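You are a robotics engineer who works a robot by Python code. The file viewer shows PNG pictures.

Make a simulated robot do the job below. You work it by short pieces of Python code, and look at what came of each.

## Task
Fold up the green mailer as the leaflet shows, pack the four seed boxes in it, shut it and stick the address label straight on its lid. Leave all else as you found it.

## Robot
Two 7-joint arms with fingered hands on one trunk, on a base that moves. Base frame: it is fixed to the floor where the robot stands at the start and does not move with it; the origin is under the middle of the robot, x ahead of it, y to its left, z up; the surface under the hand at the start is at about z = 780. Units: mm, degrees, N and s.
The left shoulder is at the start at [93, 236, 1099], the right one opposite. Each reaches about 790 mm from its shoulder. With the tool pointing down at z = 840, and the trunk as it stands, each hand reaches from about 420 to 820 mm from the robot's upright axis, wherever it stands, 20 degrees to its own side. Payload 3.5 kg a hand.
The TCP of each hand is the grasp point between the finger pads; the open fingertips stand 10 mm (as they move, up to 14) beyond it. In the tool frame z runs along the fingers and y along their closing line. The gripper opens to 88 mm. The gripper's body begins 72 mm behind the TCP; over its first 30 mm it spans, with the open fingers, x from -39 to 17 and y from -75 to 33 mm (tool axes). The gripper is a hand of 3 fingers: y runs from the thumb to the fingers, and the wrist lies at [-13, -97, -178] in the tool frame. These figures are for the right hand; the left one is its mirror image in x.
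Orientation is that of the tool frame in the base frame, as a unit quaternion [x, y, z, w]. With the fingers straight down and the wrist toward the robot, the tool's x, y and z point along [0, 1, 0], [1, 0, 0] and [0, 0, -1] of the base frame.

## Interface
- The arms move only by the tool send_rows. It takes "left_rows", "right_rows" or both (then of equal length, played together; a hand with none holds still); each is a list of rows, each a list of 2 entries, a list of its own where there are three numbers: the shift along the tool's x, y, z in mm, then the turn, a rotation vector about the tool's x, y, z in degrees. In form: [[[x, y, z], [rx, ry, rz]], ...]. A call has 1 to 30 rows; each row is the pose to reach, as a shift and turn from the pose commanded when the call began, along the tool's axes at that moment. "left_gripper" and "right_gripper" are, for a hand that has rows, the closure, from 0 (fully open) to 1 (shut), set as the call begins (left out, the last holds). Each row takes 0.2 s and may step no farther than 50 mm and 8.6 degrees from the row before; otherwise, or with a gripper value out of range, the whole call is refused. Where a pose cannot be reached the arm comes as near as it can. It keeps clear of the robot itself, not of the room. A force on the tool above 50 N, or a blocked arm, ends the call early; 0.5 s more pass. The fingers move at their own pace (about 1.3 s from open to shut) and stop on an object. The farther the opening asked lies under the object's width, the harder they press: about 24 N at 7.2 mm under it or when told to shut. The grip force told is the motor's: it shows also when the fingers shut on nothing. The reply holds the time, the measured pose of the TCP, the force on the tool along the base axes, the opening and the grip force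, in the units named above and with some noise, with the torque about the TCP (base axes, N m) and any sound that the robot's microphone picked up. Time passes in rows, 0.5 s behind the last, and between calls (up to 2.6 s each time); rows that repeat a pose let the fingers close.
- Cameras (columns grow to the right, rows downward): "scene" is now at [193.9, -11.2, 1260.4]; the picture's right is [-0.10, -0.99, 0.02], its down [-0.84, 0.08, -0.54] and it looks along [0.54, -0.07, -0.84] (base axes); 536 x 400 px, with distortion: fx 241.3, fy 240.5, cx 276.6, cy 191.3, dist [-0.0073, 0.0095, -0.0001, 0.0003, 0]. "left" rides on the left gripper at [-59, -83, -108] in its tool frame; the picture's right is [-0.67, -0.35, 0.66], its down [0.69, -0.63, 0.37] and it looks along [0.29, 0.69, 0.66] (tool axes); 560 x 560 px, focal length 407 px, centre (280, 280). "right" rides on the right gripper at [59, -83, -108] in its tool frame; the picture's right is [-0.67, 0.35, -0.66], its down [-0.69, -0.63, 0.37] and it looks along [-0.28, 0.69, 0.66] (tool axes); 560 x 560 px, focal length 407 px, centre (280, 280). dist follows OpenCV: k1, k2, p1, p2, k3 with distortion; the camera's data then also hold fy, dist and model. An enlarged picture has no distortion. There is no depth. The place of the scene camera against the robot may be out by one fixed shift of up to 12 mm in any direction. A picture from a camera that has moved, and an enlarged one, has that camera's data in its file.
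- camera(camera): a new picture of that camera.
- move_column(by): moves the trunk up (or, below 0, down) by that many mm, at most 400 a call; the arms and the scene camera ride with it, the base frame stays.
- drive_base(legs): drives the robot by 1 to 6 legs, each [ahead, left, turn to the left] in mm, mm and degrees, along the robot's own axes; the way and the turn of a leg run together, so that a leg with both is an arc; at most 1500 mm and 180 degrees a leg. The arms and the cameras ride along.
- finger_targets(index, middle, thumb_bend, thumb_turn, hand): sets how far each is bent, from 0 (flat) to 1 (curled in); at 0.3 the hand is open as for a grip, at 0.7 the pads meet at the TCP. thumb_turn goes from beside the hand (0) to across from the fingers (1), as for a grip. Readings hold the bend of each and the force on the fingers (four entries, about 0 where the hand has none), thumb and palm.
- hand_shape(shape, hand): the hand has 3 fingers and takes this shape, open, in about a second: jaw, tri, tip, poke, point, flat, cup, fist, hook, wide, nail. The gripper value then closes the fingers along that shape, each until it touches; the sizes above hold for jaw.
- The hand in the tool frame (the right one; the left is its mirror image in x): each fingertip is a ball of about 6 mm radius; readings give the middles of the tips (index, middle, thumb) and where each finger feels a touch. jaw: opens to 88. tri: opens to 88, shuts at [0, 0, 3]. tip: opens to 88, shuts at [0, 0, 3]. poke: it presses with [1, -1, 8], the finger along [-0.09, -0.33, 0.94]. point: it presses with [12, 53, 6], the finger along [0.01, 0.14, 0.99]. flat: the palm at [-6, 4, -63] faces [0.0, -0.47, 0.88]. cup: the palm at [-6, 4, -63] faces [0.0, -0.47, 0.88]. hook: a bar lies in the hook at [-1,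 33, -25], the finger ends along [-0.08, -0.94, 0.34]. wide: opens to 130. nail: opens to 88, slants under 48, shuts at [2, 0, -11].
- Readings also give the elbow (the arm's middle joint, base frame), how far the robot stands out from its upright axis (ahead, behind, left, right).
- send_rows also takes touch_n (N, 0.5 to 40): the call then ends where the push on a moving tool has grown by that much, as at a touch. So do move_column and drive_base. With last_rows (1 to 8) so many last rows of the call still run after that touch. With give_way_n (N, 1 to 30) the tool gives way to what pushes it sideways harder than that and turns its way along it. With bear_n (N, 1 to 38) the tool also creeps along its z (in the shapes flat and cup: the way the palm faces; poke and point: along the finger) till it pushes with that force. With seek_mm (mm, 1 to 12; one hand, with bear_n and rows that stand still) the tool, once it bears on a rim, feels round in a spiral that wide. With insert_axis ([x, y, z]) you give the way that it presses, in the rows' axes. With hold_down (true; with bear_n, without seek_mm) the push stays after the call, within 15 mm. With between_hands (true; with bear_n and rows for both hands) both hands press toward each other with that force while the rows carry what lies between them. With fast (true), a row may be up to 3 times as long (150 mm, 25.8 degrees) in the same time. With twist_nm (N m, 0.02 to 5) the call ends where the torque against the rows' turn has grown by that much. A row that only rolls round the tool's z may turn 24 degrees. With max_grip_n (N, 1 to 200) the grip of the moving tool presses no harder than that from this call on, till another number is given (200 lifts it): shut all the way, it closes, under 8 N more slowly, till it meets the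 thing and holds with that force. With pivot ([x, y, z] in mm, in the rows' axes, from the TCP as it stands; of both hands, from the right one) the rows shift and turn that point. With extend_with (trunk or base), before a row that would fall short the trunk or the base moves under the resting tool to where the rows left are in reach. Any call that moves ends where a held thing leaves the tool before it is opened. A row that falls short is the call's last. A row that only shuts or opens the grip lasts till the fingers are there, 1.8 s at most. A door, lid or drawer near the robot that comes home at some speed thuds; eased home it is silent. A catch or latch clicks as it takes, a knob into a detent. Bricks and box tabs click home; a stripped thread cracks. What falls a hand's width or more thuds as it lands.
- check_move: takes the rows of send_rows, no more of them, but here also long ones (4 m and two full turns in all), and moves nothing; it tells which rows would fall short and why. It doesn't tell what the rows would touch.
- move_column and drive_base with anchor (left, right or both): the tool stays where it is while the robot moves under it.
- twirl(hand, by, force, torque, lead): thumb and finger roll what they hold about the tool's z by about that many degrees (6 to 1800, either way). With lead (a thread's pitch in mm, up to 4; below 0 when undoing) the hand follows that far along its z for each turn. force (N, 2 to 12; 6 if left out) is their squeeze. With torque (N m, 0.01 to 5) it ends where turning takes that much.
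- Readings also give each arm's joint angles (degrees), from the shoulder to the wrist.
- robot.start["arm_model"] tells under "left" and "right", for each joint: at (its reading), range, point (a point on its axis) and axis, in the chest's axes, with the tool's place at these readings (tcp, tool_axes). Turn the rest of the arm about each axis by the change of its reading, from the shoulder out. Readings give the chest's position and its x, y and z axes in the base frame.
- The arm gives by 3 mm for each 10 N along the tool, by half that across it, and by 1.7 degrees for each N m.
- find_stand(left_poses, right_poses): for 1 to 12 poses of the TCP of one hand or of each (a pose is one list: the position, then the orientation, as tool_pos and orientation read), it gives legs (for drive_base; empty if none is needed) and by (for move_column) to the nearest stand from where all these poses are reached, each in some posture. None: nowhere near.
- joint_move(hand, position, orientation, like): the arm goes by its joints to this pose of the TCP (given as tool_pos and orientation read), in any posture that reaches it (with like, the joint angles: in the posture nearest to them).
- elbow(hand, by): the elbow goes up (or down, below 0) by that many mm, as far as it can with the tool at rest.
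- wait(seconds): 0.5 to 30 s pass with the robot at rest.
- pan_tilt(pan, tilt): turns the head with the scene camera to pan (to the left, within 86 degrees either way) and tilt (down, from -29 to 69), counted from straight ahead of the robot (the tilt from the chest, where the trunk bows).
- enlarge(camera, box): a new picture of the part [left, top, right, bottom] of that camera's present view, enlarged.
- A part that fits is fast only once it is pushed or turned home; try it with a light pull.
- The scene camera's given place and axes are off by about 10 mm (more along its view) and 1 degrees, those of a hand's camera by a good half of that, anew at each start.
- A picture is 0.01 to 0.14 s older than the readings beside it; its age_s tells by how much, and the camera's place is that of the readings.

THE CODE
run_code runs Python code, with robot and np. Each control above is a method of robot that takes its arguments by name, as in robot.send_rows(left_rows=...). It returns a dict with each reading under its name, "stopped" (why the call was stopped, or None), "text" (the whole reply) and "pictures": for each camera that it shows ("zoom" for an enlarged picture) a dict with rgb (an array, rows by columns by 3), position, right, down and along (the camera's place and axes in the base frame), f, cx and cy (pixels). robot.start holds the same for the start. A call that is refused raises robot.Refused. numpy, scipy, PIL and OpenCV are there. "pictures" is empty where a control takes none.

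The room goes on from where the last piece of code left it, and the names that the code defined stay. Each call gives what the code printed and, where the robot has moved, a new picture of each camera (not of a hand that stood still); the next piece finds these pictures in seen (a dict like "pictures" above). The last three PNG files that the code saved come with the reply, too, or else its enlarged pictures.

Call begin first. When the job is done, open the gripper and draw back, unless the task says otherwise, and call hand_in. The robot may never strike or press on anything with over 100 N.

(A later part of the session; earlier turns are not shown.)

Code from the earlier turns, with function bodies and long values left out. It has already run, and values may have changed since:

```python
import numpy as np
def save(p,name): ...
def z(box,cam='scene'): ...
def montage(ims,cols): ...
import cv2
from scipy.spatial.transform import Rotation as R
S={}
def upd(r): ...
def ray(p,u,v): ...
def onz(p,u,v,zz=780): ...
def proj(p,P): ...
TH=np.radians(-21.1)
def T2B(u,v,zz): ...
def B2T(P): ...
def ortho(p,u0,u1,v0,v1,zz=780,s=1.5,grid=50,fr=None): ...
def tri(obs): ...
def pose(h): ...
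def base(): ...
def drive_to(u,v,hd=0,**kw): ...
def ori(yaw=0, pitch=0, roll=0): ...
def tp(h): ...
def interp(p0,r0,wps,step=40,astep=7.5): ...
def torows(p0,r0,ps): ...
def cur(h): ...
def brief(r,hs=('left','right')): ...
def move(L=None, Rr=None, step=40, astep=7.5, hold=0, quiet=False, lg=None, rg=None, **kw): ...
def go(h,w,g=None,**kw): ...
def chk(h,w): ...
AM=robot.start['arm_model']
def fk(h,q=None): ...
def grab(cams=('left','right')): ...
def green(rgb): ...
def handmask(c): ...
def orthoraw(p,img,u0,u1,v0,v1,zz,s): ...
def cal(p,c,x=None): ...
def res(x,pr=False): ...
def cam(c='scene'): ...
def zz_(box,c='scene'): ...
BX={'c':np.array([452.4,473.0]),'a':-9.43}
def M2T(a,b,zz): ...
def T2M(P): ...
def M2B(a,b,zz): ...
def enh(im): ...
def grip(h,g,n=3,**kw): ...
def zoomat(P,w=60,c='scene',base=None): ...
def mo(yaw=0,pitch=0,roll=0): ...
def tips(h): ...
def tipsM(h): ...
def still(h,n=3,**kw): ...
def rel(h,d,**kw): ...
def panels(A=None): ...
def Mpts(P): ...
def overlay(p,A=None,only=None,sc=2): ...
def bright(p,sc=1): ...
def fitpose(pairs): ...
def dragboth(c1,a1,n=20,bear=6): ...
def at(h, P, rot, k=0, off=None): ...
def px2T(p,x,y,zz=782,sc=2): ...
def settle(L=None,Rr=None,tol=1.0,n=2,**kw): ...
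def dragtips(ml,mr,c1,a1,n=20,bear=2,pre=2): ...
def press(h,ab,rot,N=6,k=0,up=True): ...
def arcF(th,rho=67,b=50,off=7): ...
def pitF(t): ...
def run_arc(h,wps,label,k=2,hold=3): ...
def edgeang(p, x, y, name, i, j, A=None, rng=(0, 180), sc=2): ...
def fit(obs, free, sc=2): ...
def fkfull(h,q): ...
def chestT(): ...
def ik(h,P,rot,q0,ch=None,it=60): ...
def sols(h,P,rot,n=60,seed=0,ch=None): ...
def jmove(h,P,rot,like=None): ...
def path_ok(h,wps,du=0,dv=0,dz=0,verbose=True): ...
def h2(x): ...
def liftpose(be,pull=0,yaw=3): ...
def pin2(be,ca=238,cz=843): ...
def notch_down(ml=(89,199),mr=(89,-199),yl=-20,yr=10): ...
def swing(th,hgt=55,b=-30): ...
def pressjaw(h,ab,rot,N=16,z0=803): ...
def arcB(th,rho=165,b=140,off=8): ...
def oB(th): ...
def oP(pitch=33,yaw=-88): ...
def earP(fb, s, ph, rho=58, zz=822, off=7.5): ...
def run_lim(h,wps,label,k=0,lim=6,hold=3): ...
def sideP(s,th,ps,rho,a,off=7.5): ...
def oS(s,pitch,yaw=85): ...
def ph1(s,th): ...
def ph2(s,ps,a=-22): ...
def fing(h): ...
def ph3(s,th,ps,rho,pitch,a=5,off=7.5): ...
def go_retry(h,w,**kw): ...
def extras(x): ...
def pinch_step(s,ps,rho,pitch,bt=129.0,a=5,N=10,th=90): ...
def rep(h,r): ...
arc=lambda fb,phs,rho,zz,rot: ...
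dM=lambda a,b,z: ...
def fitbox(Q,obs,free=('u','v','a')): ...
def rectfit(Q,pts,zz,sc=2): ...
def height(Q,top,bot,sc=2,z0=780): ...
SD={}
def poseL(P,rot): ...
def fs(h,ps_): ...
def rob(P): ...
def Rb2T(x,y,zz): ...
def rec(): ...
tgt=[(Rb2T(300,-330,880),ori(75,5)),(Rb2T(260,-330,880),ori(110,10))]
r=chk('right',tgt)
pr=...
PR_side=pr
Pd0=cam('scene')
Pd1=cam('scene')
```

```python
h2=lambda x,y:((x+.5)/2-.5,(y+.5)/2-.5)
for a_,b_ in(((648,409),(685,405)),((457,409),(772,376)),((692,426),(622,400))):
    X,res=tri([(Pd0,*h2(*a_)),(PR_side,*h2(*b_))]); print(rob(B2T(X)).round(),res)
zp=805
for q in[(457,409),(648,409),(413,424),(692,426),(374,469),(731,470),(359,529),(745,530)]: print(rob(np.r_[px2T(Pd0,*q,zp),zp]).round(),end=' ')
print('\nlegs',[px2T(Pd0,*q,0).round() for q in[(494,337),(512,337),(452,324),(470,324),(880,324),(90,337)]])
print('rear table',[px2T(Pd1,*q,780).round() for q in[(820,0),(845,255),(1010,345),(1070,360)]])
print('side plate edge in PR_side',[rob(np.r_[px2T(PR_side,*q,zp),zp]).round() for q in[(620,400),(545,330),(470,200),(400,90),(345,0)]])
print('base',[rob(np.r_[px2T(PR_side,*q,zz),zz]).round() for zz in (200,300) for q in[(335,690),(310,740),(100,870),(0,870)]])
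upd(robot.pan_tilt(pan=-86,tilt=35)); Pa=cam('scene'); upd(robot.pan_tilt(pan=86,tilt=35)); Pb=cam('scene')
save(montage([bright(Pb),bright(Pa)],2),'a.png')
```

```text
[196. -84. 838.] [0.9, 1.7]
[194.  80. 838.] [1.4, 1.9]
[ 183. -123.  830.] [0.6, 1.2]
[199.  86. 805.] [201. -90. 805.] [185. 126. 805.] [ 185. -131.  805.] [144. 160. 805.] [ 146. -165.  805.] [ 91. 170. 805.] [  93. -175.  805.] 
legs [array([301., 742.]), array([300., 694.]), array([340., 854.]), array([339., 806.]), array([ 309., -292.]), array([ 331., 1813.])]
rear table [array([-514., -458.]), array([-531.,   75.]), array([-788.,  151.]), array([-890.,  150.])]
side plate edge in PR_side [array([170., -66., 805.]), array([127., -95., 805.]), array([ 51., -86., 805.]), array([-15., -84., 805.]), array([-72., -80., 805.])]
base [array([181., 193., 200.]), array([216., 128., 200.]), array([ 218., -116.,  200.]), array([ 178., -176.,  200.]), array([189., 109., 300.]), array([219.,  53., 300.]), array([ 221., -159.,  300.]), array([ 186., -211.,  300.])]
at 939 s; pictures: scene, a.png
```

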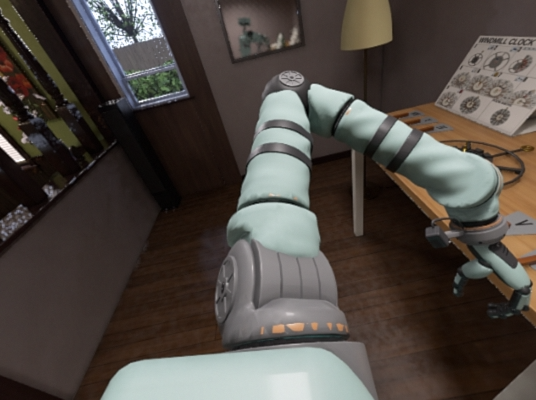

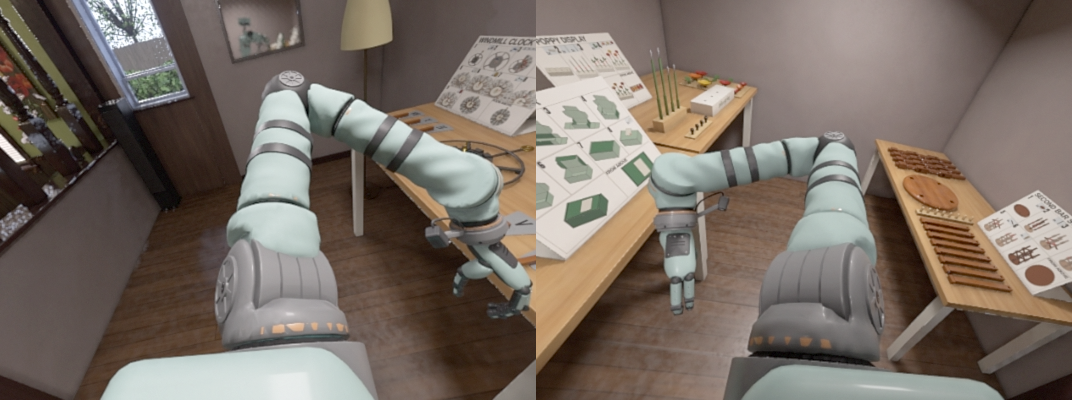

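```python
def rori(yaw=0,pitch=0,roll=0): return ori(yaw+base()[1],pitch,roll)
move(L=[(Rb2T(330,300,930),rori(-45,0))],Rr=[(Rb2T(300,-330,900),rori(75,5)),(Rb2T(330,-300,930),rori(45,0))],quiet=True,step=30)
r=upd(robot.move_column(by=260)); rec(); print(tp('left')[0].round(),tp('right')[0].round(),S['stands out'],S['left_joint angles'],S['right_joint angles'])
r=drive_to(20,300,0); extras(r)
upd(robot.pan_tilt(pan=-25,tilt=45)); ps=cam('scene'); save(bright(ps,2),'a.png')
Ql=zoomat((780,-60,820),55,base=ps); save(bright(Ql,2),'c.png')
```

```text
(-434.0, array([ -29.41259315,   -1.94405876, 1358.3       ]), np.float64(0.13751000284121573))
[ 163.  892. 1189.] [ 141.  294. 1190.] [381.0, 253.0, 609.0, 591.0] [-3.7, 101.3, -0.3, 131.1, 113.3, -49.5, 5.4] [-16.3, 115.2, 5.3, 130.8, 119.8, -33.2, -4.9]
drive None (array([ 15.71561185, 290.10830658]), np.float64(-0.1999999999999993))
at 951 s; pictures: scene, right, left, a.png, c.png
```

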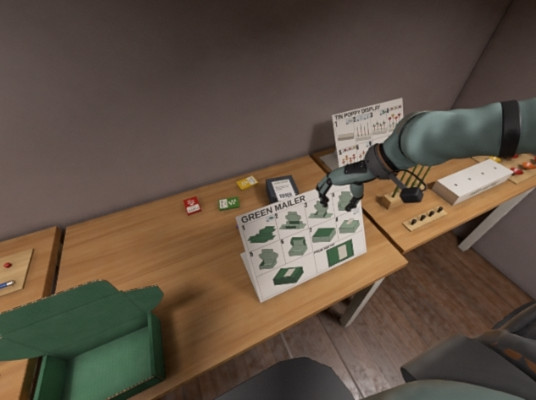

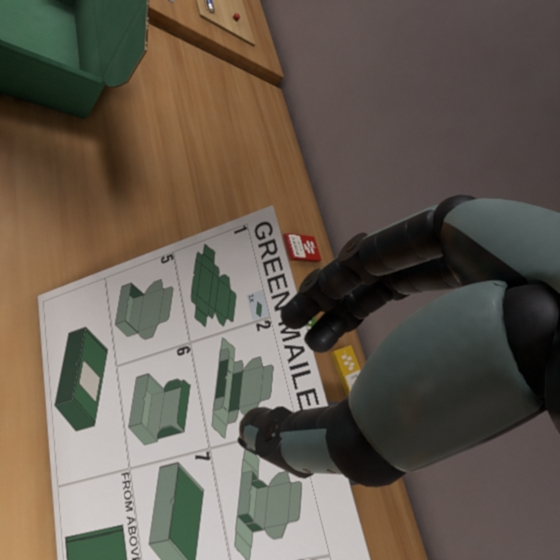

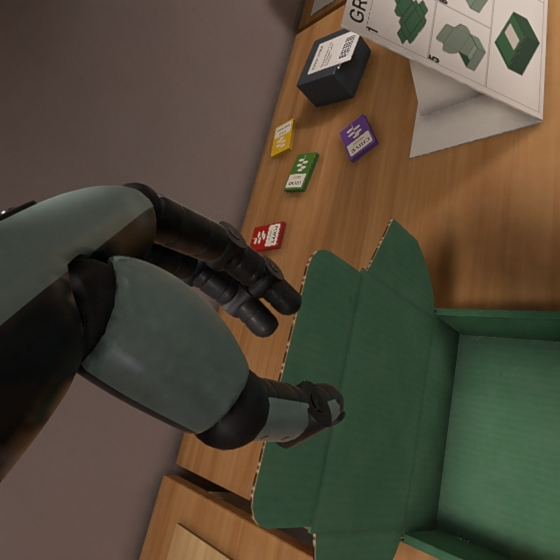

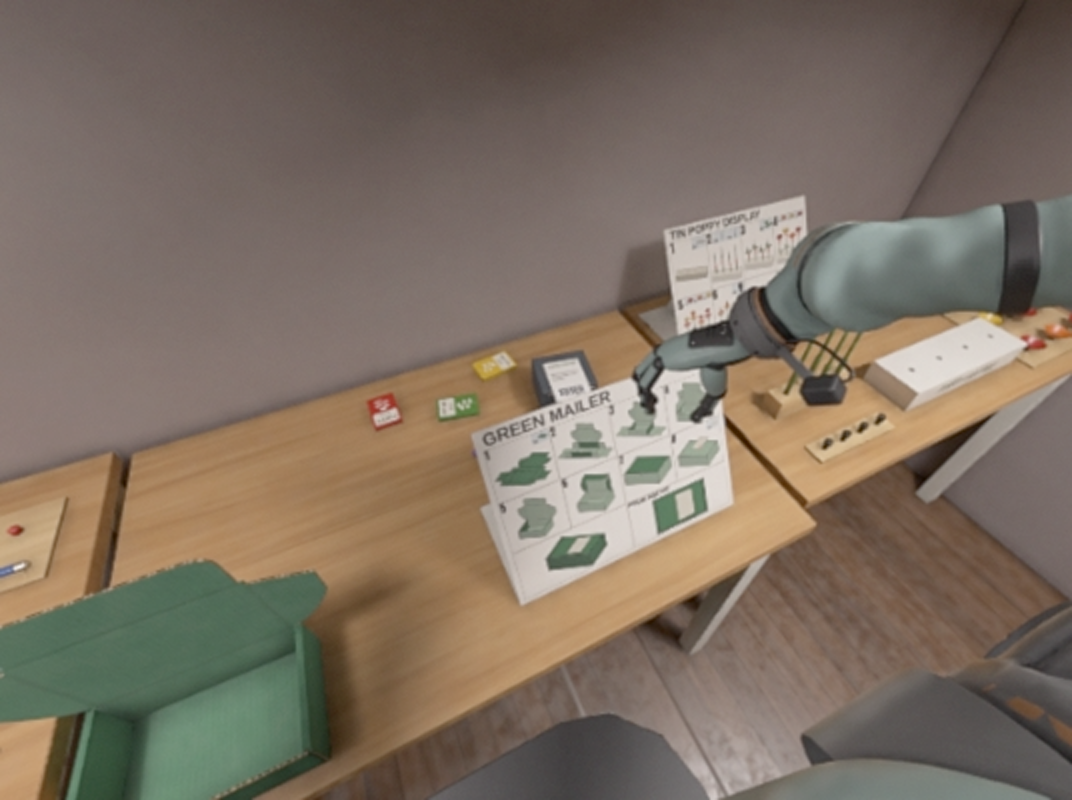

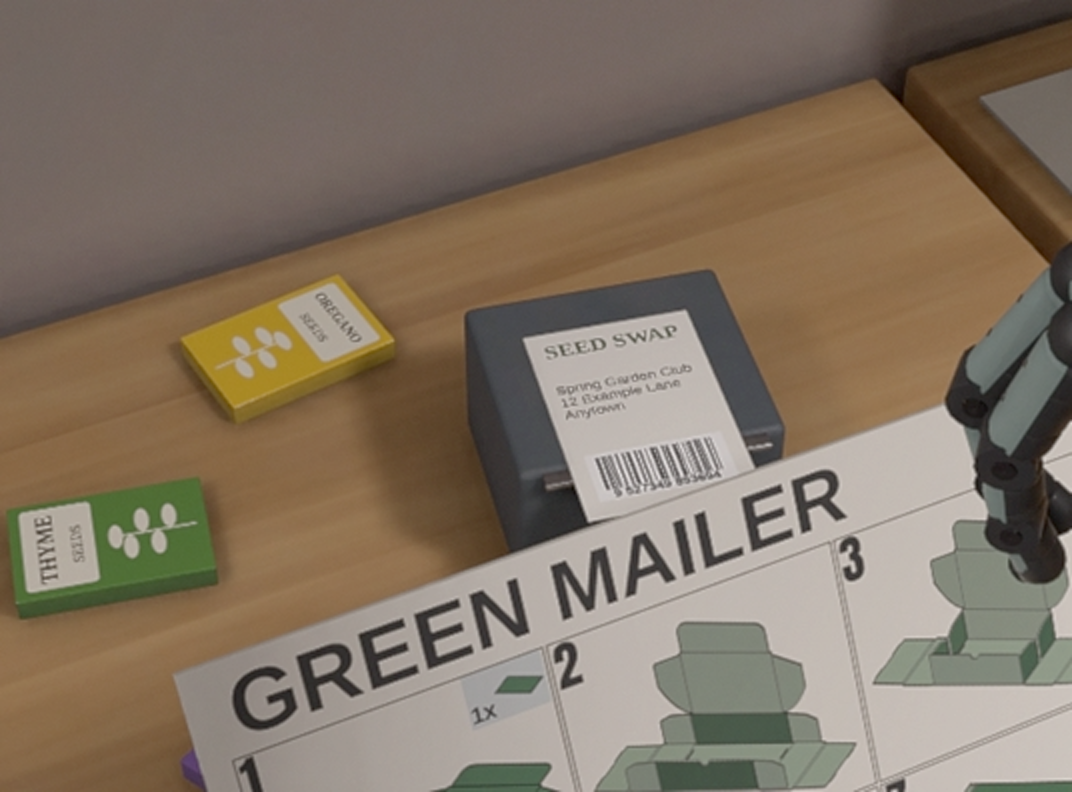

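```python
PS_hi=ps; PL_hi=cam('left'); PR_hi=cam('right')
QL=zz_([260,10,410,160],'left'); save(bright(QL,2),'a.png')
QL2=zz_([330,0,560,230],'left'); save(bright(QL2,2),'c.png')
```

```text
at 951 s; pictures: a.png, c.png
```

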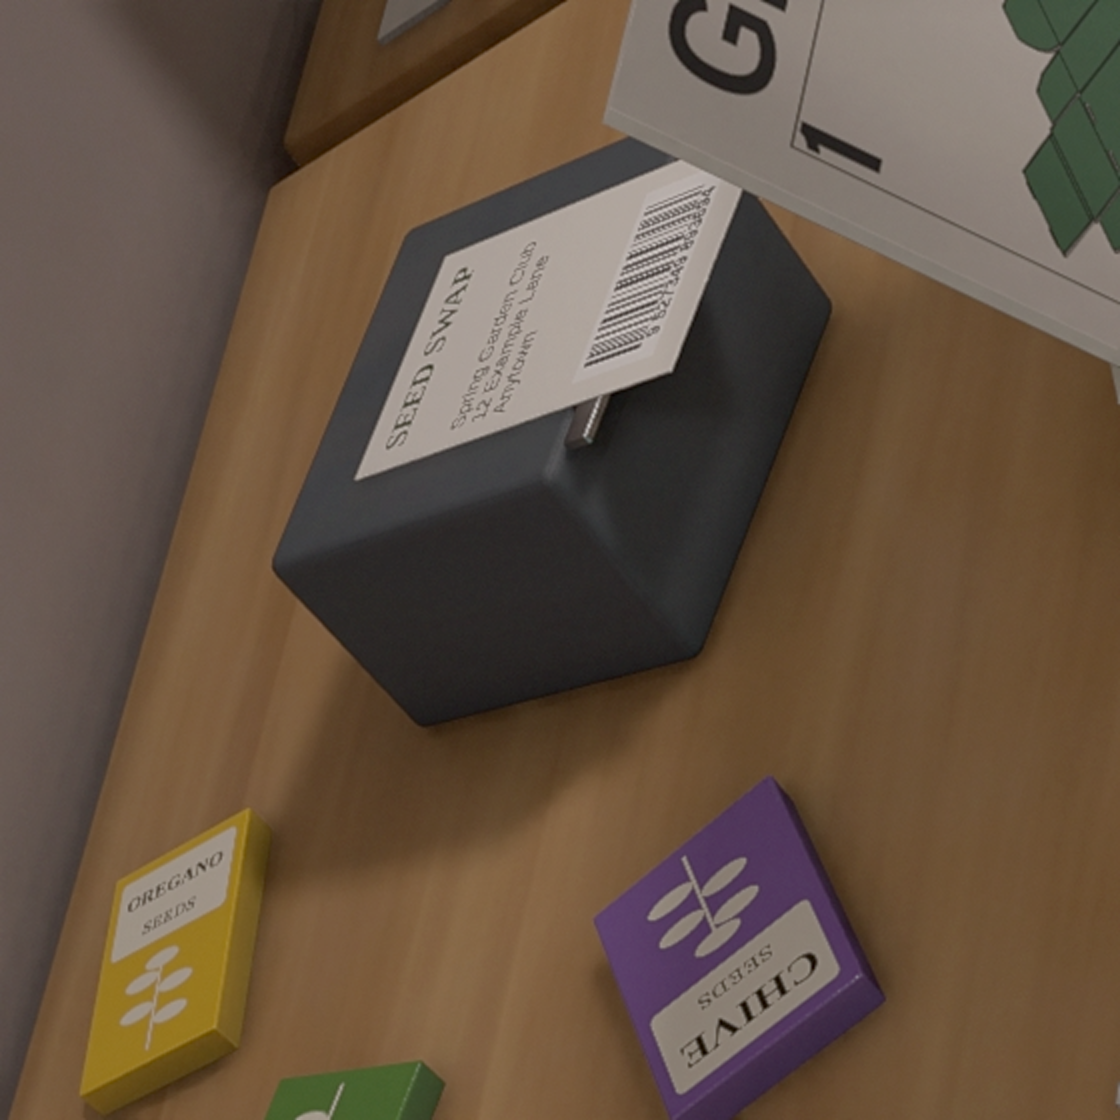

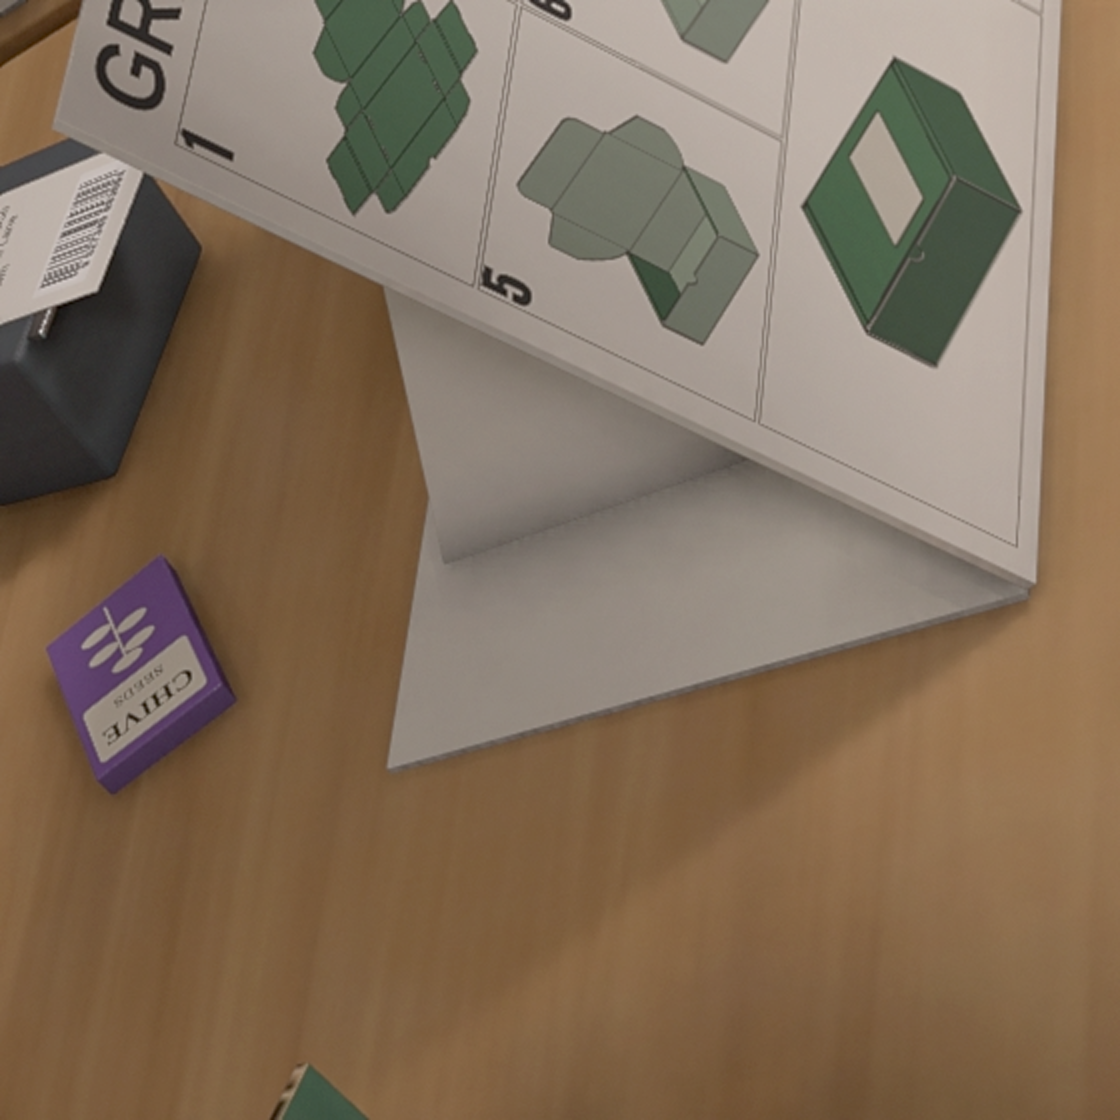

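```python
def T3(*obs):
    X,res=tri([(o[0],*( h2(o[1],o[2]) if len(o)==3 else (o[1],o[2]))) for o in obs]); return B2T(X).round(1),res
print('label FL',T3((Ql,523,338),(QL,355,480)))
print('label FR',T3((Ql,688,310),(QL,444,256)))
print('label NL',T3((Ql,589,520),(QL,672,372)))
print('disp top far L',T3((Ql,465,313),(QL,273,567)))
print('disp top far R',T3((Ql,713,270),(QL,408,232)))
print('disp top near L',T3((Ql,518,475),(QL,547,478)))
print('disp bottom',px2T(QL,422,727,780),px2T(QL,699,656,780),px2T(QL,832,305,780))
print('leaflet TL',T3((Ql,174,673),(QL,608,112)), T3((PS_hi,471,434),(PR_hi,274,207,1)))
print('leaflet BL',px2T(QL2,1035,585,783),px2T(PS_hi,522,604,783),'BR',px2T(PS_hi,733,502,783),'foot',px2T(QL2,388,768,783))
print('oregano',T3((Ql,180,339),(QL,81,1095)),T3((Ql,339,277),(QL,250,808)) ,T3((Ql,394,341),(QL,250,808)),T3((Ql,233,406),(QL,220,1028)))
rectfit(Ql,[(180,339),(339,277),(394,341),(233,406)],791);rectfit(QL,[(81,1095),(118,880),(250,808),(220,1028)],791);rectfit(Ql,[(7,510),(199,478),(216,568),(19,602)],791)
print('table right back',px2T(Ql,875,80,780),px2T(PS_hi,815,522,780))
```

```text
label FL (array([797.2, -57.6, 846.3]), [1.7, 2.7])
label FR (array([ 784.7, -135.1,  845. ]), [2.2, 3.5])
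label NL (array([684.8, -37.8, 845.1]), [1.6, 2.6])
disp top far L (array([825.3, -40.8, 844.7]), [1.8, 2.9])
disp top far R (array([ 806.8, -159.8,  842.5]), [2.1, 3.3])
disp top near L (array([721.1, -21.2, 845.1]), [1.7, 2.7])
disp bottom [819.74633767 -31.86288562] [715.3929507  -12.62389235] [ 694.26994344 -126.86402612]
leaflet TL (array([ 522.7,  174.6, 1039.5]), [1.9, 3.4]) (array([ 522.9,  174.3, 1041.2]), [0.8, 2.2])
leaflet BL [371.06624506 178.68035791] [368.44919075 172.20887886] BR [ 373.67440011 -250.24170995] foot [561.37392444 181.6257357 ]
oregano (array([928.7,  69.6, 783.1]), [2.1, 3.2]) (array([883.4,  -7.7, 808. ]), [18.6, 28.9]) (array([885.3, -26.5, 781.3]), [2.1, 3.2]) (array([873.5,  60.8, 781.6]), [0.9, 1.4])
c [895.2  24. ] L 86.9 W 55.2 long dir -83.4 -81.7
c [898.5  30.7] L 87.0 W 57.7 long dir -81.9 -83.6
c [806.2 140.4] L 86.6 W 56.2 long dir 78.5 79.5
table right back [ 968.91024229 -350.64387031] [ 280.48071389 -359.45091191]
at 951 s; pictures: none, as the robot has not moved
```

```python
TRt=np.array([[-14,115.5,904.9,28.8],[-94,70.7,1001.4,19.6],[-174,33,1095,12.0],[-274,-1.4,1197.5,5.2],[-374,-23.4,1300.9,1.15],[-434,-29.4,1358.3,0.14]])[::-1]
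def chest_at(u,v,hd,t):
    x,zz,p=[np.interp(t,TRt[:,0],TRt[:,k]) for k in(1,2,3)]
    Rz=R.from_euler('z',hd,degrees=True); C=(Rz*R.from_euler('y',p,degrees=True)).as_matrix()
    return C,np.array([u,v,0])+Rz.apply([x,-2,zz])
COL=np.array([(196,84),(183,123),(144,155),(91,165),(-120,165),(-200,120)]); COL=np.r_[COL,COL*[1,-1]]
def umax(hd,m=18): t=np.radians(hd); return 272-m-(COL[:,0]*np.cos(t)-COL[:,1]*np.sin(t)).max()
def dbox(P,c,hs,yaw=0):
    t=np.radians(yaw); d=P-np.array(c); x=d[:,0]*np.cos(t)+d[:,1]*np.sin(t); y=-d[:,0]*np.sin(t)+d[:,1]*np.cos(t)
    q=np.abs(np.stack([x,y,d[:,2]],1))-np.array(hs); return np.linalg.norm(np.maximum(q,0),axis=1)+np.minimum(q.max(1),0)
def dleaf(P):
    Vt=np.array([(368,780),(521,1043),(530,1040),(562,780)],float); X=P[:,[0,2]]; ds=[]; ins=np.ones(len(P),bool)
    for i in range(4):
        a,b=Vt[i],Vt[(i+1)%4]; e=b-a; t=np.clip((X-a)@e/(e@e),0,1); ds.append(np.linalg.norm(X-a-t[:,None]*e,axis=1)); ins&=(e[0]*(X-a)[:,1]-e[1]*(X-a)[:,0])<0
    d2=np.min(ds,0)*np.where(ins,-1,1); dv=np.maximum(P[:,1]-180,-252-P[:,1])
    return np.hypot(np.maximum(d2,0),np.maximum(dv,0))+np.minimum(np.maximum(d2,dv),0)
LID={'up':True}
def obst(P):
    o={'leaf':dleaf(P),'disp':dbox(P,(748,-86,816),(76,62,38),-10),'wall':985-P[:,0],'table':dbox(P,(640,200,740),(368,2500,40)),
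       'tray':dbox(P,M2T(0,0,820),(80,123,40),BX['a'])}
    if LID['up']: o['lid']=np.minimum(dbox(P,M2T(82,0,935),(6,180,76),BX['a']),dbox(P,M2T(84,0,1040),(6,108,42),BX['a']))
    return o
def spheres(h,q,ch):
    C,c=ch; p,Rm,pts,axs=fkfull(h,q); W=(C@pts.T).T+c; tcp=C@p+c; Rt=C@Rm; sx=1 if h=='right' else -1
    Ps=[];rs=[]
    for a,b,r0,r1,n in((W[1],W[3],65,58,6),(W[3],W[5],58,50,6),(W[5],W[6],50,48,2)):
        for t in np.linspace(0,1,n): Ps.append(a+(b-a)*t); rs.append(r0+(r1-r0)*t)
    for o,r_ in(((-13*sx,-70,-142),44),((-8*sx,-35,-105),36),((-4*sx,5,-85),30),((59*sx,-88,-112),26)):
        Ps.append(tcp+Rt@np.array(o,float)); rs.append(r_)
    return np.array(Ps),np.array(rs),W
def clear(h,q=None,ch=None,skip=()):
    q=np.array(S[h+'_joint angles'] if q is None else q,float); Ps,rs,W=spheres(h,q,ch or chestT())
    return {k:int(round((d-rs).min())) for k,d in obst(Ps).items() if k not in skip}
print(clear('left'),clear('right'),[(hd,round(umax(hd))) for hd in range(0,-91,-15)])
import time; t0=time.time(); ik('left',(700,300,900),ori(0,0),[60,45,-45,100,100,-80,0],chest_at(50,100,0,-174)); print(time.time()-t0)
```

```text
{'leaf': 472, 'disp': 778, 'wall': 602, 'table': 467, 'tray': 387, 'lid': 191} {'leaf': 262, 'disp': 509, 'wall': 607, 'table': 468, 'tray': 599, 'lid': 472} [(0, 58), (-15, 43), (-30, 34), (-45, 38), (-60, 48), (-75, 67), (-90, 89)]
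0.0044934749603271484
at 951 s; pictures: none, as the robot has not moved
```

```python
SD['oregano']=(np.array([895.,27.]),-83.); SD['thyme']=(np.array([805.,143.]),78.5)
def gori(yaw,tilt=0,pitch=0): return ori(yaw,pitch)*R.from_euler('y',tilt,degrees=True)
SEEDQ=[[60,45,-45,90,110,-70,-10],[90,70,-60,90,90,-60,20],[40,70,-20,70,140,-70,-40],[110,40,-90,60,90,-60,20]]
def best_q(h,P,rot,ch,seeds=SEEDQ):
    rg=np.array(AM[h]['range']); best=None
    for q0 in seeds:
        q,ok,pts=ik(h,P,rot,q0,ch,it=40)
        if not ok: 
            if q[3]<5: break
            continue
        cl=clear(h,q,ch); m=np.minimum(q-rg[:,0],rg[:,1]-q).min(); c=min(v for k,v in cl.items() if k!='table')
        sc=min(c,1.5*m,cl['table']+10)
        if best is None or sc>best[0]: best=(sc,q.round(),cl)
    return best
def search(nm,hands,hds,ts,vs,opts,top=6):
    c,ld=SD[nm]; out=[]
    for h in hands:
      for hd in hds:
        for t in ts:
          for v in vs:
            ch=chest_at(umax(hd),v,hd,t); sh=ch[1]+ch[0]@np.array([55,235 if h=='left' else -235,18])
            if np.linalg.norm(sh-np.r_[c,790])>790: continue
            for dy,tilt in opts:
                yaw=(ld+dy+180)%360-180; rot=gori(yaw,tilt)
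                wr=np.r_[c,790]+rot.apply([0,-97,-178])
                if np.linalg.norm(wr-sh)>625: continue
                b=best_q(h,np.r_[c,790],rot,ch)
                if b: out.append((round(b[0]),h,hd,t,v,round(yaw),tilt,b[1].tolist(),b[2]))
    out.sort(key=lambda x:-x[0]); return out
t0=time.time(); RES={}
for nm in('poppy','thyme','chive','oregano'):
    RES[nm]=search(nm,['left'],[0,-30,-60,-90],[-114,-194,-274],[50,130,210,290,370],[(d,0) for d in(0,90,180,270)])
    print(nm,len(RES[nm]),round(time.time()-t0))
    for x in RES[nm][:8]: print('  ',x)
```

```text
poppy 46 6
   (64, 'left', -60, -194, 210, -1, 0, [27.0, 104.0, -70.0, 77.0, 75.0, -22.0, 84.0], {'leaf': 136, 'disp': 233, 'wall': 90, 'table': 65, 'tray': 246, 'lid': 84})
   (64, 'left', -60, -274, 210, -1, 0, [46.0, 86.0, -104.0, 60.0, 68.0, -14.0, 93.0], {'leaf': 146, 'disp': 233, 'wall': 91, 'table': 65, 'tray': 275, 'lid': 119})
   (61, 'left', -30, -194, 50, -1, 0, [72.0, 71.0, -98.0, 43.0, 116.0, -30.0, 26.0], {'leaf': 87, 'disp': 233, 'wall': 91, 'table': 65, 'tray': 213, 'lid': 63})
   (60, 'left', -60, -274, 290, -1, 0, [43.0, 80.0, -85.0, 58.0, 70.0, -30.0, 89.0], {'leaf': 172, 'disp': 233, 'wall': 90, 'table': 65, 'tray': 251, 'lid': 60})
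   (52, 'left', -60, -194, 50, -1, 0, [29.0, 105.0, -101.0, 63.0, 44.0, 15.0, 105.0], {'leaf': 52, 'disp': 233, 'wall': 91, 'table': 65, 'tray': 293, 'lid': 179})
   (46, 'left', -60, -274, 370, -1, 0, [63.0, 70.0, -114.0, 50.0, 83.0, -28.0, 92.0], {'leaf': 174, 'disp': 233, 'wall': 91, 'table': 65, 'tray': 254, 'lid': 46})
   (45, 'left', -60, -194, 290, -1, 0, [76.0, 98.0, -117.0, 77.0, 71.0, -28.0, 96.0], {'leaf': 172, 'disp': 233, 'wall': 90, 'table': 65, 'tray': 226, 'lid': 56})
   (41, 'left', -30, -194, 130, -1, 0, [77.0, 66.0, -99.0, 47.0, 100.0, -33.0, 48.0], {'leaf': 127, 'disp': 233, 'wall': 90, 'table': 65, 'tray': 198, 'lid': 41})
thyme 85 13
   (75, 'left', -60, -274, 130, -12, 0, [38.0, 90.0, -87.0, 78.0, 44.0, -25.0, 108.0], {'leaf': 75, 'disp': 100, 'wall': 144, 'table': 65, 'tray': 311, 'lid': 167})
   (75, 'left', -60, -274, 210, -12, 0, [42.0, 82.0, -79.0, 73.0, 55.0, -36.0, 100.0], {'leaf': 86, 'disp': 100, 'wall': 145, 'table': 65, 'tray': 281, 'lid': 120})
   (74, 'left', -60, -274, 290, -12, 0, [47.0, 71.0, -74.0, 64.0, 60.0, -45.0, 94.0], {'leaf': 90, 'disp': 100, 'wall': 145, 'table': 65, 'tray': 245, 'lid': 74})
   (72, 'left', -60, -194, 210, -12, 0, [48.0, 99.0, -77.0, 91.0, 61.0, -40.0, 99.0], {'leaf': 91, 'disp': 100, 'wall': 144, 'table': 65, 'tray': 250, 'lid': 92})
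   (69, 'left', -90, -274, 210, -102, 0, [-2.0, 89.0, -96.0, 48.0, 34.0, 78.0, 19.0], {'leaf': 71, 'disp': 140, 'wall': 98, 'table': 65, 'tray': 357, 'lid': 219})
   (63, 'left', -60, -274, 370, -12, 0, [66.0, 57.0, -104.0, 47.0, 78.0, -38.0, 91.0], {'leaf': 82, 'disp': 100, 'wall': 144, 'table': 65, 'tray': 249, 'lid': 63})
   (63, 'left', -90, -274, 370, -12, 0, [-24.0, 83.0, -13.0, 83.0, 52.0, -50.0, 113.0], {'leaf': 112, 'disp': 100, 'wall': 145, 'table': 65, 'tray': 270, 'lid': 91})
   (62, 'left', -30, -194, 130, -12, 0, [83.0, 62.0, -98.0, 65.0, 77.0, -40.0, 73.0], {'leaf': 62, 'disp': 100, 'wall': 145, 'table': 65, 'tray': 221, 'lid': 63})
chive 155 22
   (43, 'left', -90, -274, 50, -151, 0, [6.0, 95.0, -118.0, 73.0, 17.0, 83.0, -36.0], {'leaf': 88, 'disp': 80, 'wall': 173, 'table': 65, 'tray': 353, 'lid': 307})
   (40, 'left', -60, -274, 210, -151, 0, [30.0, 59.0, -26.0, 48.0, 138.0, -105.0, -82.0], {'leaf': 51, 'disp': 80, 'wall': 173, 'table': 65, 'tray': 217, 'lid': 77})
   (39, 'left', -90, -274, 210, 119, 0, [-22.0, 85.0, -17.0, 84.0, 131.0, -100.0, -138.0], {'leaf': 74, 'disp': 39, 'wall': 194, 'table': 65, 'tray': 356, 'lid': 209})
   (39, 'left', -90, -274, 290, 119, 0, [-2.0, 77.0, -22.0, 73.0, 133.0, -118.0, -128.0], {'leaf': 56, 'disp': 39, 'wall': 194, 'table': 65, 'tray': 302, 'lid': 153})
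   (37, 'left', -60, -194, 50, 119, 0, [55.0, 99.0, -85.0, 92.0, 135.0, -103.0, -148.0], {'leaf': 43, 'disp': 39, 'wall': 194, 'table': 65, 'tray': 355, 'lid': 218})
   (37, 'left', -60, -274, 130, 119, 0, [50.0, 71.0, -79.0, 65.0, 133.0, -110.0, -144.0], {'leaf': 37, 'disp': 39, 'wall': 194, 'table': 65, 'tray': 334, 'lid': 192})
   (37, 'left', -60, -274, 290, -151, 0, [48.0, 49.0, -37.0, 27.0, 137.0, -105.0, -85.0], {'leaf': 37, 'disp': 80, 'wall': 173, 'table': 65, 'tray': 229, 'lid': 78})
   (36, 'left', -90, -274, 370, 119, 0, [18.0, 68.0, -26.0, 56.0, 133.0, -132.0, -122.0], {'leaf': 36, 'disp': 39, 'wall': 194, 'table': 65, 'tray': 263, 'lid': 110})
oregano 27 26
   (22, 'left', -60, -194, 50, 7, 0, [74.0, 89.0, -114.0, 63.0, 88.0, -34.0, 90.0], {'leaf': 33, 'disp': 22, 'wall': 56, 'table': 65, 'tray': 379, 'lid': 252})
   (22, 'left', -60, -274, 50, 7, 0, [45.0, 68.0, -78.0, 35.0, 84.0, -38.0, 75.0], {'leaf': 23, 'disp': 22, 'wall': 56, 'table': 65, 'tray': 378, 'lid': 251})
   (22, 'left', -90, -194, 130, 7, 0, [26.0, 112.0, -103.0, 78.0, 67.0, -11.0, 124.0], {'leaf': 57, 'disp': 22, 'wall': 56, 'table': 65, 'tray': 411, 'lid': 311})
   (22, 'left', -90, -194, 210, 7, 0, [14.0, 108.0, -75.0, 74.0, 88.0, -27.0, 109.0], {'leaf': 47, 'disp': 22, 'wall': 56, 'table': 65, 'tray': 342, 'lid': 234})
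   (22, 'left', -90, -194, 290, 7, 0, [11.0, 99.0, -52.0, 64.0, 90.0, -47.0, 105.0], {'leaf': 25, 'disp': 22, 'wall': 56, 'table': 65, 'tray': 281, 'lid': 161})
   (22, 'left', -90, -194, 370, 7, 0, [47.0, 89.0, -83.0, 48.0, 98.0, -52.0, 99.0], {'leaf': 22, 'disp': 22, 'wall': 56, 'table': 65, 'tray': 241, 'lid': 115})
   (22, 'left', -90, -274, 50, 7, 0, [-46.0, 76.0, -0.0, 65.0, 62.0, -33.0, 99.0], {'leaf': 72, 'disp': 22, 'wall': 56, 'table': 65, 'tray': 420, 'lid': 292})
   (22, 'left', -90, -274, 130, 7, 0, [-32.0, 68.0, 10.0, 64.0, 58.0, -52.0, 94.0], {'leaf': 30, 'disp': 22, 'wall': 56, 'table': 65, 'tray': 345, 'lid': 218})
at 951 s; pictures: none, as the robot has not moved
```

```python
t0=time.time()
for nm,ds in(('poppy',(0,270)),('thyme',(270,)),('chive',(0,90,270)),('oregano',(90,))):
    RES[nm]=search(nm,['left'],[-70],[-244],[50,130,210,290],[(d,t) for d in ds for t in(-35,-20,0,20,35)])
    print(nm,len(RES[nm]),round(time.time()-t0))
    for x in RES[nm][:10]: print('  ',x)
```

```text
poppy 24 2
   (75, 'left', -70, -244, 290, -1, 0, [7.0, 97.0, -56.0, 74.0, 61.0, -27.0, 103.0], {'leaf': 176, 'disp': 233, 'wall': 90, 'table': 65, 'tray': 263, 'lid': 77})
   (71, 'left', -70, -244, 210, -1, 20, [8.0, 98.0, -62.0, 74.0, 65.0, -41.0, 97.0], {'leaf': 117, 'disp': 196, 'wall': 91, 'table': 61, 'tray': 295, 'lid': 136})
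   (71, 'left', -70, -244, 290, -1, 20, [43.0, 94.0, -93.0, 72.0, 71.0, -48.0, 100.0], {'leaf': 139, 'disp': 196, 'wall': 91, 'table': 61, 'tray': 274, 'lid': 106})
   (71, 'left', -70, -244, 290, -91, 20, [28.0, 93.0, -98.0, 52.0, 33.0, 50.0, 22.0], {'leaf': 154, 'disp': 288, 'wall': 111, 'table': 61, 'tray': 256, 'lid': 83})
   (69, 'left', -70, -244, 130, -1, -20, [-18.0, 93.0, -62.0, 56.0, 63.0, 33.0, 91.0], {'leaf': 87, 'disp': 277, 'wall': 90, 'table': 59, 'tray': 264, 'lid': 148})
   (68, 'left', -70, -244, 130, -1, 20, [28.0, 101.0, -102.0, 72.0, 52.0, -21.0, 111.0], {'leaf': 87, 'disp': 196, 'wall': 91, 'table': 61, 'tray': 327, 'lid': 203})
   (61, 'left', -70, -244, 210, -1, -20, [-26.0, 94.0, -37.0, 66.0, 67.0, 13.0, 87.0], {'leaf': 142, 'disp': 276, 'wall': 90, 'table': 59, 'tray': 254, 'lid': 102})
   (61, 'left', -70, -244, 210, -91, 20, [19.0, 90.0, -104.0, 43.0, 39.0, 66.0, 13.0], {'leaf': 96, 'disp': 289, 'wall': 110, 'table': 61, 'tray': 270, 'lid': 118})
   (57, 'left', -70, -244, 210, -1, -35, [-24.0, 87.0, -37.0, 56.0, 52.0, 31.0, 97.0], {'leaf': 139, 'disp': 309, 'wall': 90, 'table': 47, 'tray': 223, 'lid': 77})
   (56, 'left', -70, -244, 130, -1, -35, [-26.0, 80.0, -39.0, 40.0, 36.0, 46.0, 106.0], {'leaf': 82, 'disp': 309, 'wall': 90, 'table': 47, 'tray': 217, 'lid': 92})
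thyme 20 2
   (75, 'left', -70, -244, 210, -12, 0, [-9.0, 93.0, -28.0, 87.0, 52.0, -39.0, 104.0], {'leaf': 93, 'disp': 100, 'wall': 144, 'table': 65, 'tray': 279, 'lid': 120})
   (75, 'left', -70, -244, 290, -12, 0, [42.0, 92.0, -81.0, 83.0, 56.0, -40.0, 112.0], {'leaf': 100, 'disp': 100, 'wall': 144, 'table': 65, 'tray': 274, 'lid': 108})
   (59, 'left', -70, -244, 50, -12, 20, [10.0, 106.0, -75.0, 92.0, 35.0, -35.0, 124.0], {'leaf': 72, 'disp': 59, 'wall': 150, 'table': 61, 'tray': 381, 'lid': 268})
   (59, 'left', -70, -244, 130, -12, 20, [-4.0, 99.0, -43.0, 91.0, 53.0, -52.0, 107.0], {'leaf': 64, 'disp': 59, 'wall': 150, 'table': 61, 'tray': 338, 'lid': 188})
   (59, 'left', -70, -244, 210, -12, 20, [6.0, 87.0, -35.0, 86.0, 58.0, -69.0, 99.0], {'leaf': 67, 'disp': 59, 'wall': 150, 'table': 61, 'tray': 269, 'lid': 116})
   (59, 'left', -70, -244, 290, -12, 20, [22.0, 77.0, -39.0, 78.0, 60.0, -80.0, 96.0], {'leaf': 73, 'disp': 59, 'wall': 150, 'table': 61, 'tray': 224, 'lid': 68})
   (57, 'left', -70, -244, 210, -12, -35, [-21.0, 88.0, -26.0, 77.0, 74.0, 13.0, 71.0], {'leaf': 133, 'disp': 175, 'wall': 135, 'table': 47, 'tray': 243, 'lid': 93})
   (52, 'left', -70, -244, 130, -12, -35, [-31.0, 90.0, -28.0, 73.0, 61.0, 28.0, 80.0], {'leaf': 96, 'disp': 175, 'wall': 135, 'table': 47, 'tray': 264, 'lid': 140})
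   (47, 'left', -70, -244, 130, -12, 0, [6.0, 105.0, -66.0, 90.0, 19.0, -21.0, 140.0], {'leaf': 82, 'disp': 100, 'wall': 144, 'table': 65, 'tray': 337, 'lid': 203})
   (43, 'left', -70, -244, 50, -12, -35, [-37.0, 87.0, -30.0, 64.0, 49.0, 41.0, 85.0], {'leaf': 63, 'disp': 175, 'wall': 135, 'table': 47, 'tray': 274, 'lid': 164})
chive 58 6
   (58, 'left', -70, -244, 210, -61, -35, [27.0, 97.0, -88.0, 81.0, 29.0, 49.0, 72.0], {'leaf': 71, 'disp': 108, 'wall': 212, 'table': 48, 'tray': 284, 'lid': 144})
   (57, 'left', -70, -244, 50, -61, -35, [17.0, 97.0, -106.0, 72.0, 32.0, 80.0, 48.0], {'leaf': 65, 'disp': 108, 'wall': 212, 'table': 47, 'tray': 305, 'lid': 227})
   (57, 'left', -70, -244, 130, -61, -35, [19.0, 99.0, -93.0, 79.0, 31.0, 63.0, 60.0], {'leaf': 71, 'disp': 108, 'wall': 212, 'table': 47, 'tray': 298, 'lid': 195})
   (57, 'left', -70, -244, 290, -61, -35, [36.0, 92.0, -87.0, 79.0, 23.0, 38.0, 86.0], {'leaf': 71, 'disp': 108, 'wall': 212, 'table': 47, 'tray': 265, 'lid': 98})
   (45, 'left', -70, -244, 210, -151, 35, [53.0, 99.0, -117.0, 86.0, 20.0, 56.0, -34.0], {'leaf': 62, 'disp': 126, 'wall': 223, 'table': 42, 'tray': 298, 'lid': 165})
   (42, 'left', -70, -244, 50, -61, -20, [-21.0, 105.0, -60.0, 88.0, 44.0, 55.0, 41.0], {'leaf': 42, 'disp': 97, 'wall': 246, 'table': 59, 'tray': 299, 'lid': 219})
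   (42, 'left', -70, -244, 130, -61, -20, [43.0, 106.0, -116.0, 93.0, 49.0, 44.0, 44.0], {'leaf': 42, 'disp': 97, 'wall': 246, 'table': 59, 'tray': 299, 'lid': 207})
   (42, 'left', -70, -244, 210, -61, -20, [-31.0, 79.0, 1.0, 92.0, 133.0, -26.0, -24.0], {'leaf': 42, 'disp': 97, 'wall': 246, 'table': 59, 'tray': 216, 'lid': 54})
   (42, 'left', -70, -244, 290, -61, -20, [44.0, 97.0, -93.0, 91.0, 38.0, 16.0, 74.0], {'leaf': 42, 'disp': 97, 'wall': 246, 'table': 59, 'tray': 276, 'lid': 107})
   (35, 'left', -70, -244, 210, -151, 20, [-17.0, 70.0, 6.0, 80.0, 141.0, -76.0, -101.0], {'leaf': 73, 'disp': 107, 'wall': 202, 'table': 61, 'tray': 180, 'lid': 35})
oregano 14 7
   (56, 'left', -70, -244, 290, 7, -35, [44.0, 70.0, -72.0, 41.0, 63.0, -14.0, 112.0], {'leaf': 56, 'disp': 63, 'wall': 62, 'table': 47, 'tray': 247, 'lid': 95})
   (44, 'left', -70, -244, 130, 7, -20, [47.0, 89.0, -100.0, 60.0, 53.0, -10.0, 129.0], {'leaf': 56, 'disp': 44, 'wall': 59, 'table': 59, 'tray': 362, 'lid': 222})
   (40, 'left', -70, -244, 210, 7, -20, [43.0, 80.0, -79.0, 52.0, 72.0, -25.0, 106.0], {'leaf': 40, 'disp': 44, 'wall': 59, 'table': 59, 'tray': 302, 'lid': 156})
   (34, 'left', -70, -244, 210, 7, -35, [34.0, 81.0, -73.0, 54.0, 28.0, -9.0, 150.0], {'leaf': 45, 'disp': 63, 'wall': 61, 'table': 47, 'tray': 287, 'lid': 140})
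   (31, 'left', -70, -244, 290, 7, -20, [60.0, 66.0, -104.0, 33.0, 99.0, -24.0, 92.0], {'leaf': 31, 'disp': 44, 'wall': 59, 'table': 59, 'tray': 276, 'lid': 126})
   (22, 'left', -70, -244, 50, 7, 0, [6.0, 85.0, -35.0, 60.0, 72.0, -44.0, 89.0], {'leaf': 25, 'disp': 22, 'wall': 56, 'table': 65, 'tray': 363, 'lid': 235})
   (22, 'left', -70, -244, 130, 7, 0, [44.0, 84.0, -82.0, 54.0, 81.0, -41.0, 95.0], {'leaf': 41, 'disp': 22, 'wall': 56, 'table': 65, 'tray': 360, 'lid': 224})
   (22, 'left', -70, -244, 210, 7, 0, [62.0, 71.0, -108.0, 39.0, 100.0, -40.0, 90.0], {'leaf': 29, 'disp': 22, 'wall': 56, 'table': 65, 'tray': 324, 'lid': 188})
   (5, 'left', -70, -244, 130, 7, -35, [-2.0, 57.0, 16.0, 58.0, 63.0, -33.0, 64.0], {'leaf': 5, 'disp': 63, 'wall': 62, 'table': 47, 'tray': 208, 'lid': 110})
   (1, 'left', -70, -244, 50, 7, -35, [-15.0, 76.0, -10.0, 57.0, 107.0, -8.0, 43.0], {'leaf': 1, 'disp': 63, 'wall': 62, 'table': 47, 'tray': 292, 'lid': 168})
at 951 s; pictures: none, as the robot has not moved
```

```python
def drive2(u,v,hd,**kw):
    # translate first (along present axes), then turn
    x,y,h0=S['robot x, y, heading']; P=T2B(u,v,0)[:2]-[x,y]; a=np.radians(h0); h1=np.degrees(TH)+hd
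    legs=[]
    if np.linalg.norm(P)>4: legs.append([float(P@[np.cos(a),np.sin(a)]),float(P@[-np.sin(a),np.cos(a)]),0])
    if abs(h1-h0)>1.5: legs.append([0,0,float(h1-h0)])
    if not legs: return
    r=upd(robot.drive_base(legs=legs,**kw)); print('drive',r['stopped'],base()); extras(r); return r
def sgo(h,wps,chunk=70,minc=12,skip=(),verbose=True,step=35,**kw):
    if not isinstance(wps,list): wps=[wps]
    tr=interp(*tp(h),wps,chunk,18)
    for i,w in enumerate(tr):
        r=go(h,w,quiet=True,step=step,**kw); cl=clear(h,skip=skip); e=np.linalg.norm(tp(h)[0]-w[0])
        if verbose or i==len(tr)-1: print(tp(h)[0].round(),np.round(S[h+'_joint angles']).tolist(),cl,'err',e.round(1))
        extras(r)
        if r['stopped'] or min(cl.values())<minc or e>12: print('ABORT'); return False
    return True
drive2(5,215,-70)
print(tp('left')[0].round(),tp('right')[0].round(),clear('left'))
upd(robot.pan_tilt(pan=60,tilt=40))
sgo('left',[((640,230,1190),ori(-12,0))])
```

```text
drive None (array([  4.15398098, 213.4033609 ]), np.float64(-69.4))
[ 404.    8. 1189.] [-157. -197. 1190.] {'leaf': 232, 'disp': 477, 'wall': 408, 'table': 467, 'tray': 467, 'lid': 284}
[ 443.   47. 1191.] [-32.0, 89.0, 31.0, 133.0, 104.0, -62.0, 24.0] {'leaf': 217, 'disp': 460, 'wall': 425, 'table': 468, 'tray': 452, 'lid': 236} err 2.9
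[ 481.   80. 1190.] [-41.0, 80.0, 42.0, 135.0, 96.0, -70.0, 38.0] {'leaf': 206, 'disp': 446, 'wall': 447, 'table': 466, 'tray': 427, 'lid': 205} err 3.2
[ 526.  119. 1190.] [-48.0, 73.0, 49.0, 134.0, 92.0, -76.0, 50.0] {'leaf': 204, 'disp': 440, 'wall': 427, 'table': 467, 'tray': 416, 'lid': 194} err 3.9
[ 558.  155. 1189.] [-49.0, 68.0, 52.0, 134.0, 88.0, -84.0, 64.0] {'leaf': 206, 'disp': 440, 'wall': 392, 'table': 465, 'tray': 397, 'lid': 175} err 3.9
[ 601.  195. 1193.] [-49.0, 64.0, 55.0, 130.0, 86.0, -94.0, 76.0] {'leaf': 221, 'disp': 450, 'wall': 349, 'table': 466, 'tray': 386, 'lid': 165} err 3.5
[ 641.  230. 1190.] [-47.0, 64.0, 55.0, 125.0, 84.0, -102.0, 88.0] {'leaf': 235, 'disp': 460, 'wall': 309, 'table': 461, 'tray': 381, 'lid': 160} err 0.6
at 964 s; pictures: scene, right, left
```

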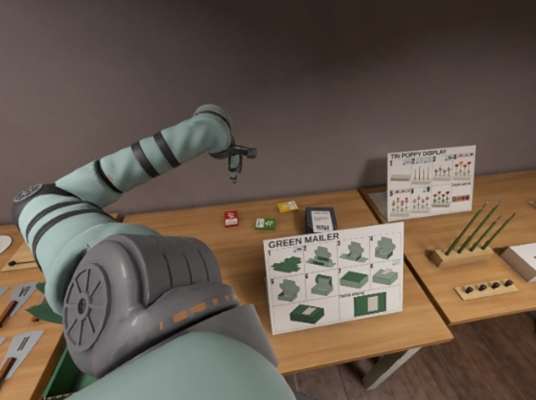

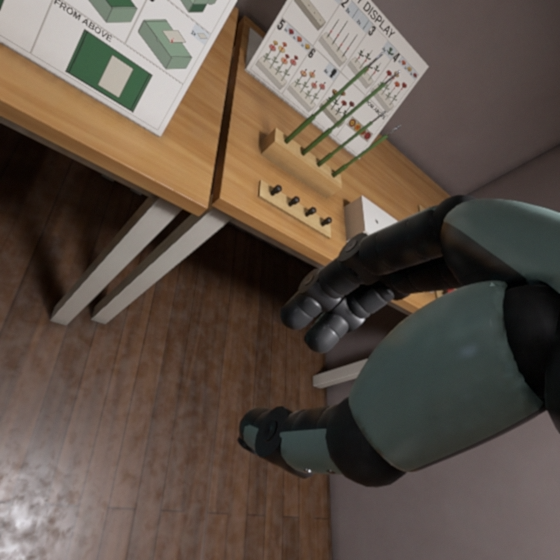

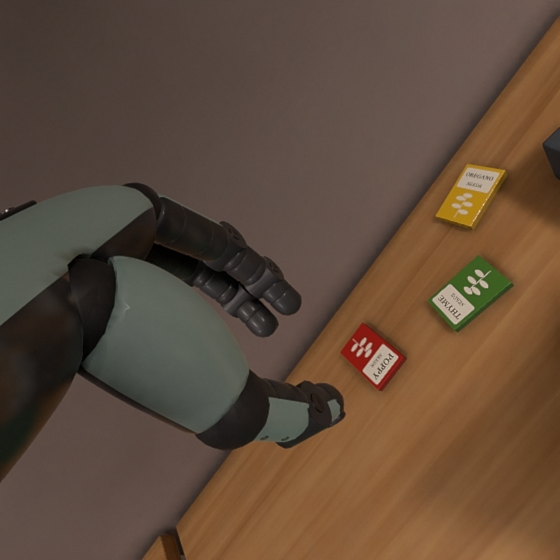

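```python
sgo('left',[((720,210,1170),ori(-12,0))],verbose=False)
print('elb',B2T(S['left_elbow']).round())
r=upd(robot.elbow(hand='left',by=120)); print('elb',B2T(S['left_elbow']).round(),S['left_joint angles']); extras(r)
ch=chest_at(55,213,-69.4,-244); print(clear('left',ch=ch)); C,c=ch; print(C@fkfull('left',np.array(S['left_joint angles']))[0]+c)
```

```text
[ 723.  210. 1171.] [-36.0, 70.0, 44.0, 105.0, 78.0, -92.0, 77.0] {'leaf': 234, 'disp': 434, 'wall': 228, 'table': 446, 'tray': 379, 'lid': 157} err 3.1
elb [ 468.  475. 1298.]
elb [ 472.  477. 1405.] [-66.1, 86.1, 51.1, 103.1, 80.1, -66.6, 81.2]
{'leaf': 124, 'disp': 231, 'wall': 173, 'table': 220, 'tray': 295, 'lid': 92}
[772.98066164 199.51412882 945.64341596]
at 967 s; pictures: scene, left
```

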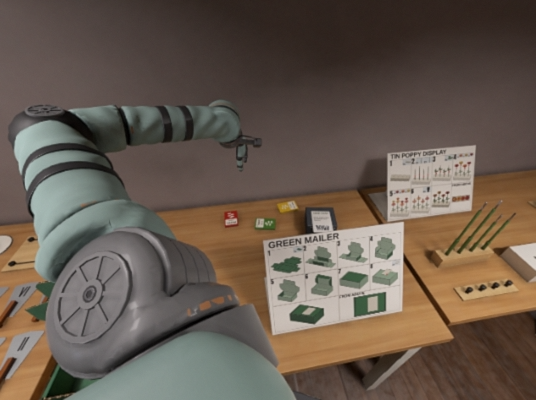

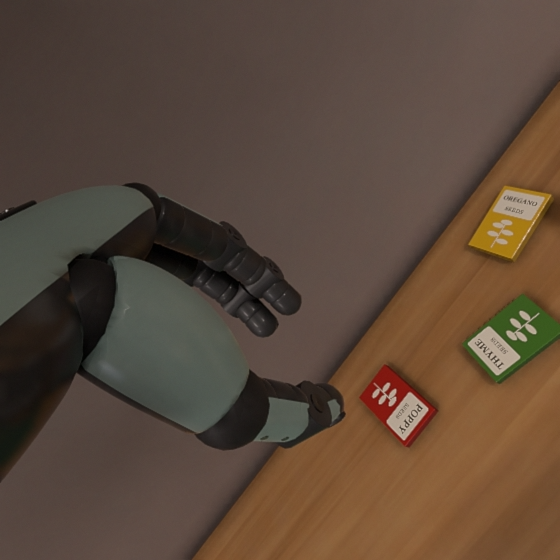

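```python
P=np.array([740,210,1130.]); rot=ori(-12,0)
for q0 in([0,90,-20,95,70,-70,90],[10,90,-30,90,70,-70,90]):
    q,ok,pts=ik('left',P,rot,q0); print(ok,q.round(),pts[3].round())
jmove('left',P,rot,like=q)
ch=chest_at(55,213,-69.4,-244); print(clear('left',ch=ch)); C,c=ch; print(C@fkfull('left',np.array(S['left_joint angles']))[0]+c, S['trunk travel left (down, up)'])
```

```text
True [-18. 129. -41. 100.  67. -17. 103.] [ 484.  341. 1522.]
True [-14. 128. -43. 100.  69. -18. 101.] [ 484.  348. 1519.]
left p [ 741.4  211.4 1130.3] z [-0.   -0.01 -1.  ] y [ 0.98 -0.21 -0.  ] F [-0.5  0.1 -0.1] gap 32.8 ff [0.0, 0.0, 0.1, 0.0, 0.1, 0.1] elb [ 483.  345. 1521.]
[-13.8, 127.9, -44.4, 99.9, 68.0, -17.0, 101.6]
{'leaf': 130, 'disp': 206, 'wall': 156, 'table': 180, 'tray': 302, 'lid': 192}
[789.763569   204.03914143 905.87732104] [-433.0, 22.0]
at 969 s; pictures: scene, left
```

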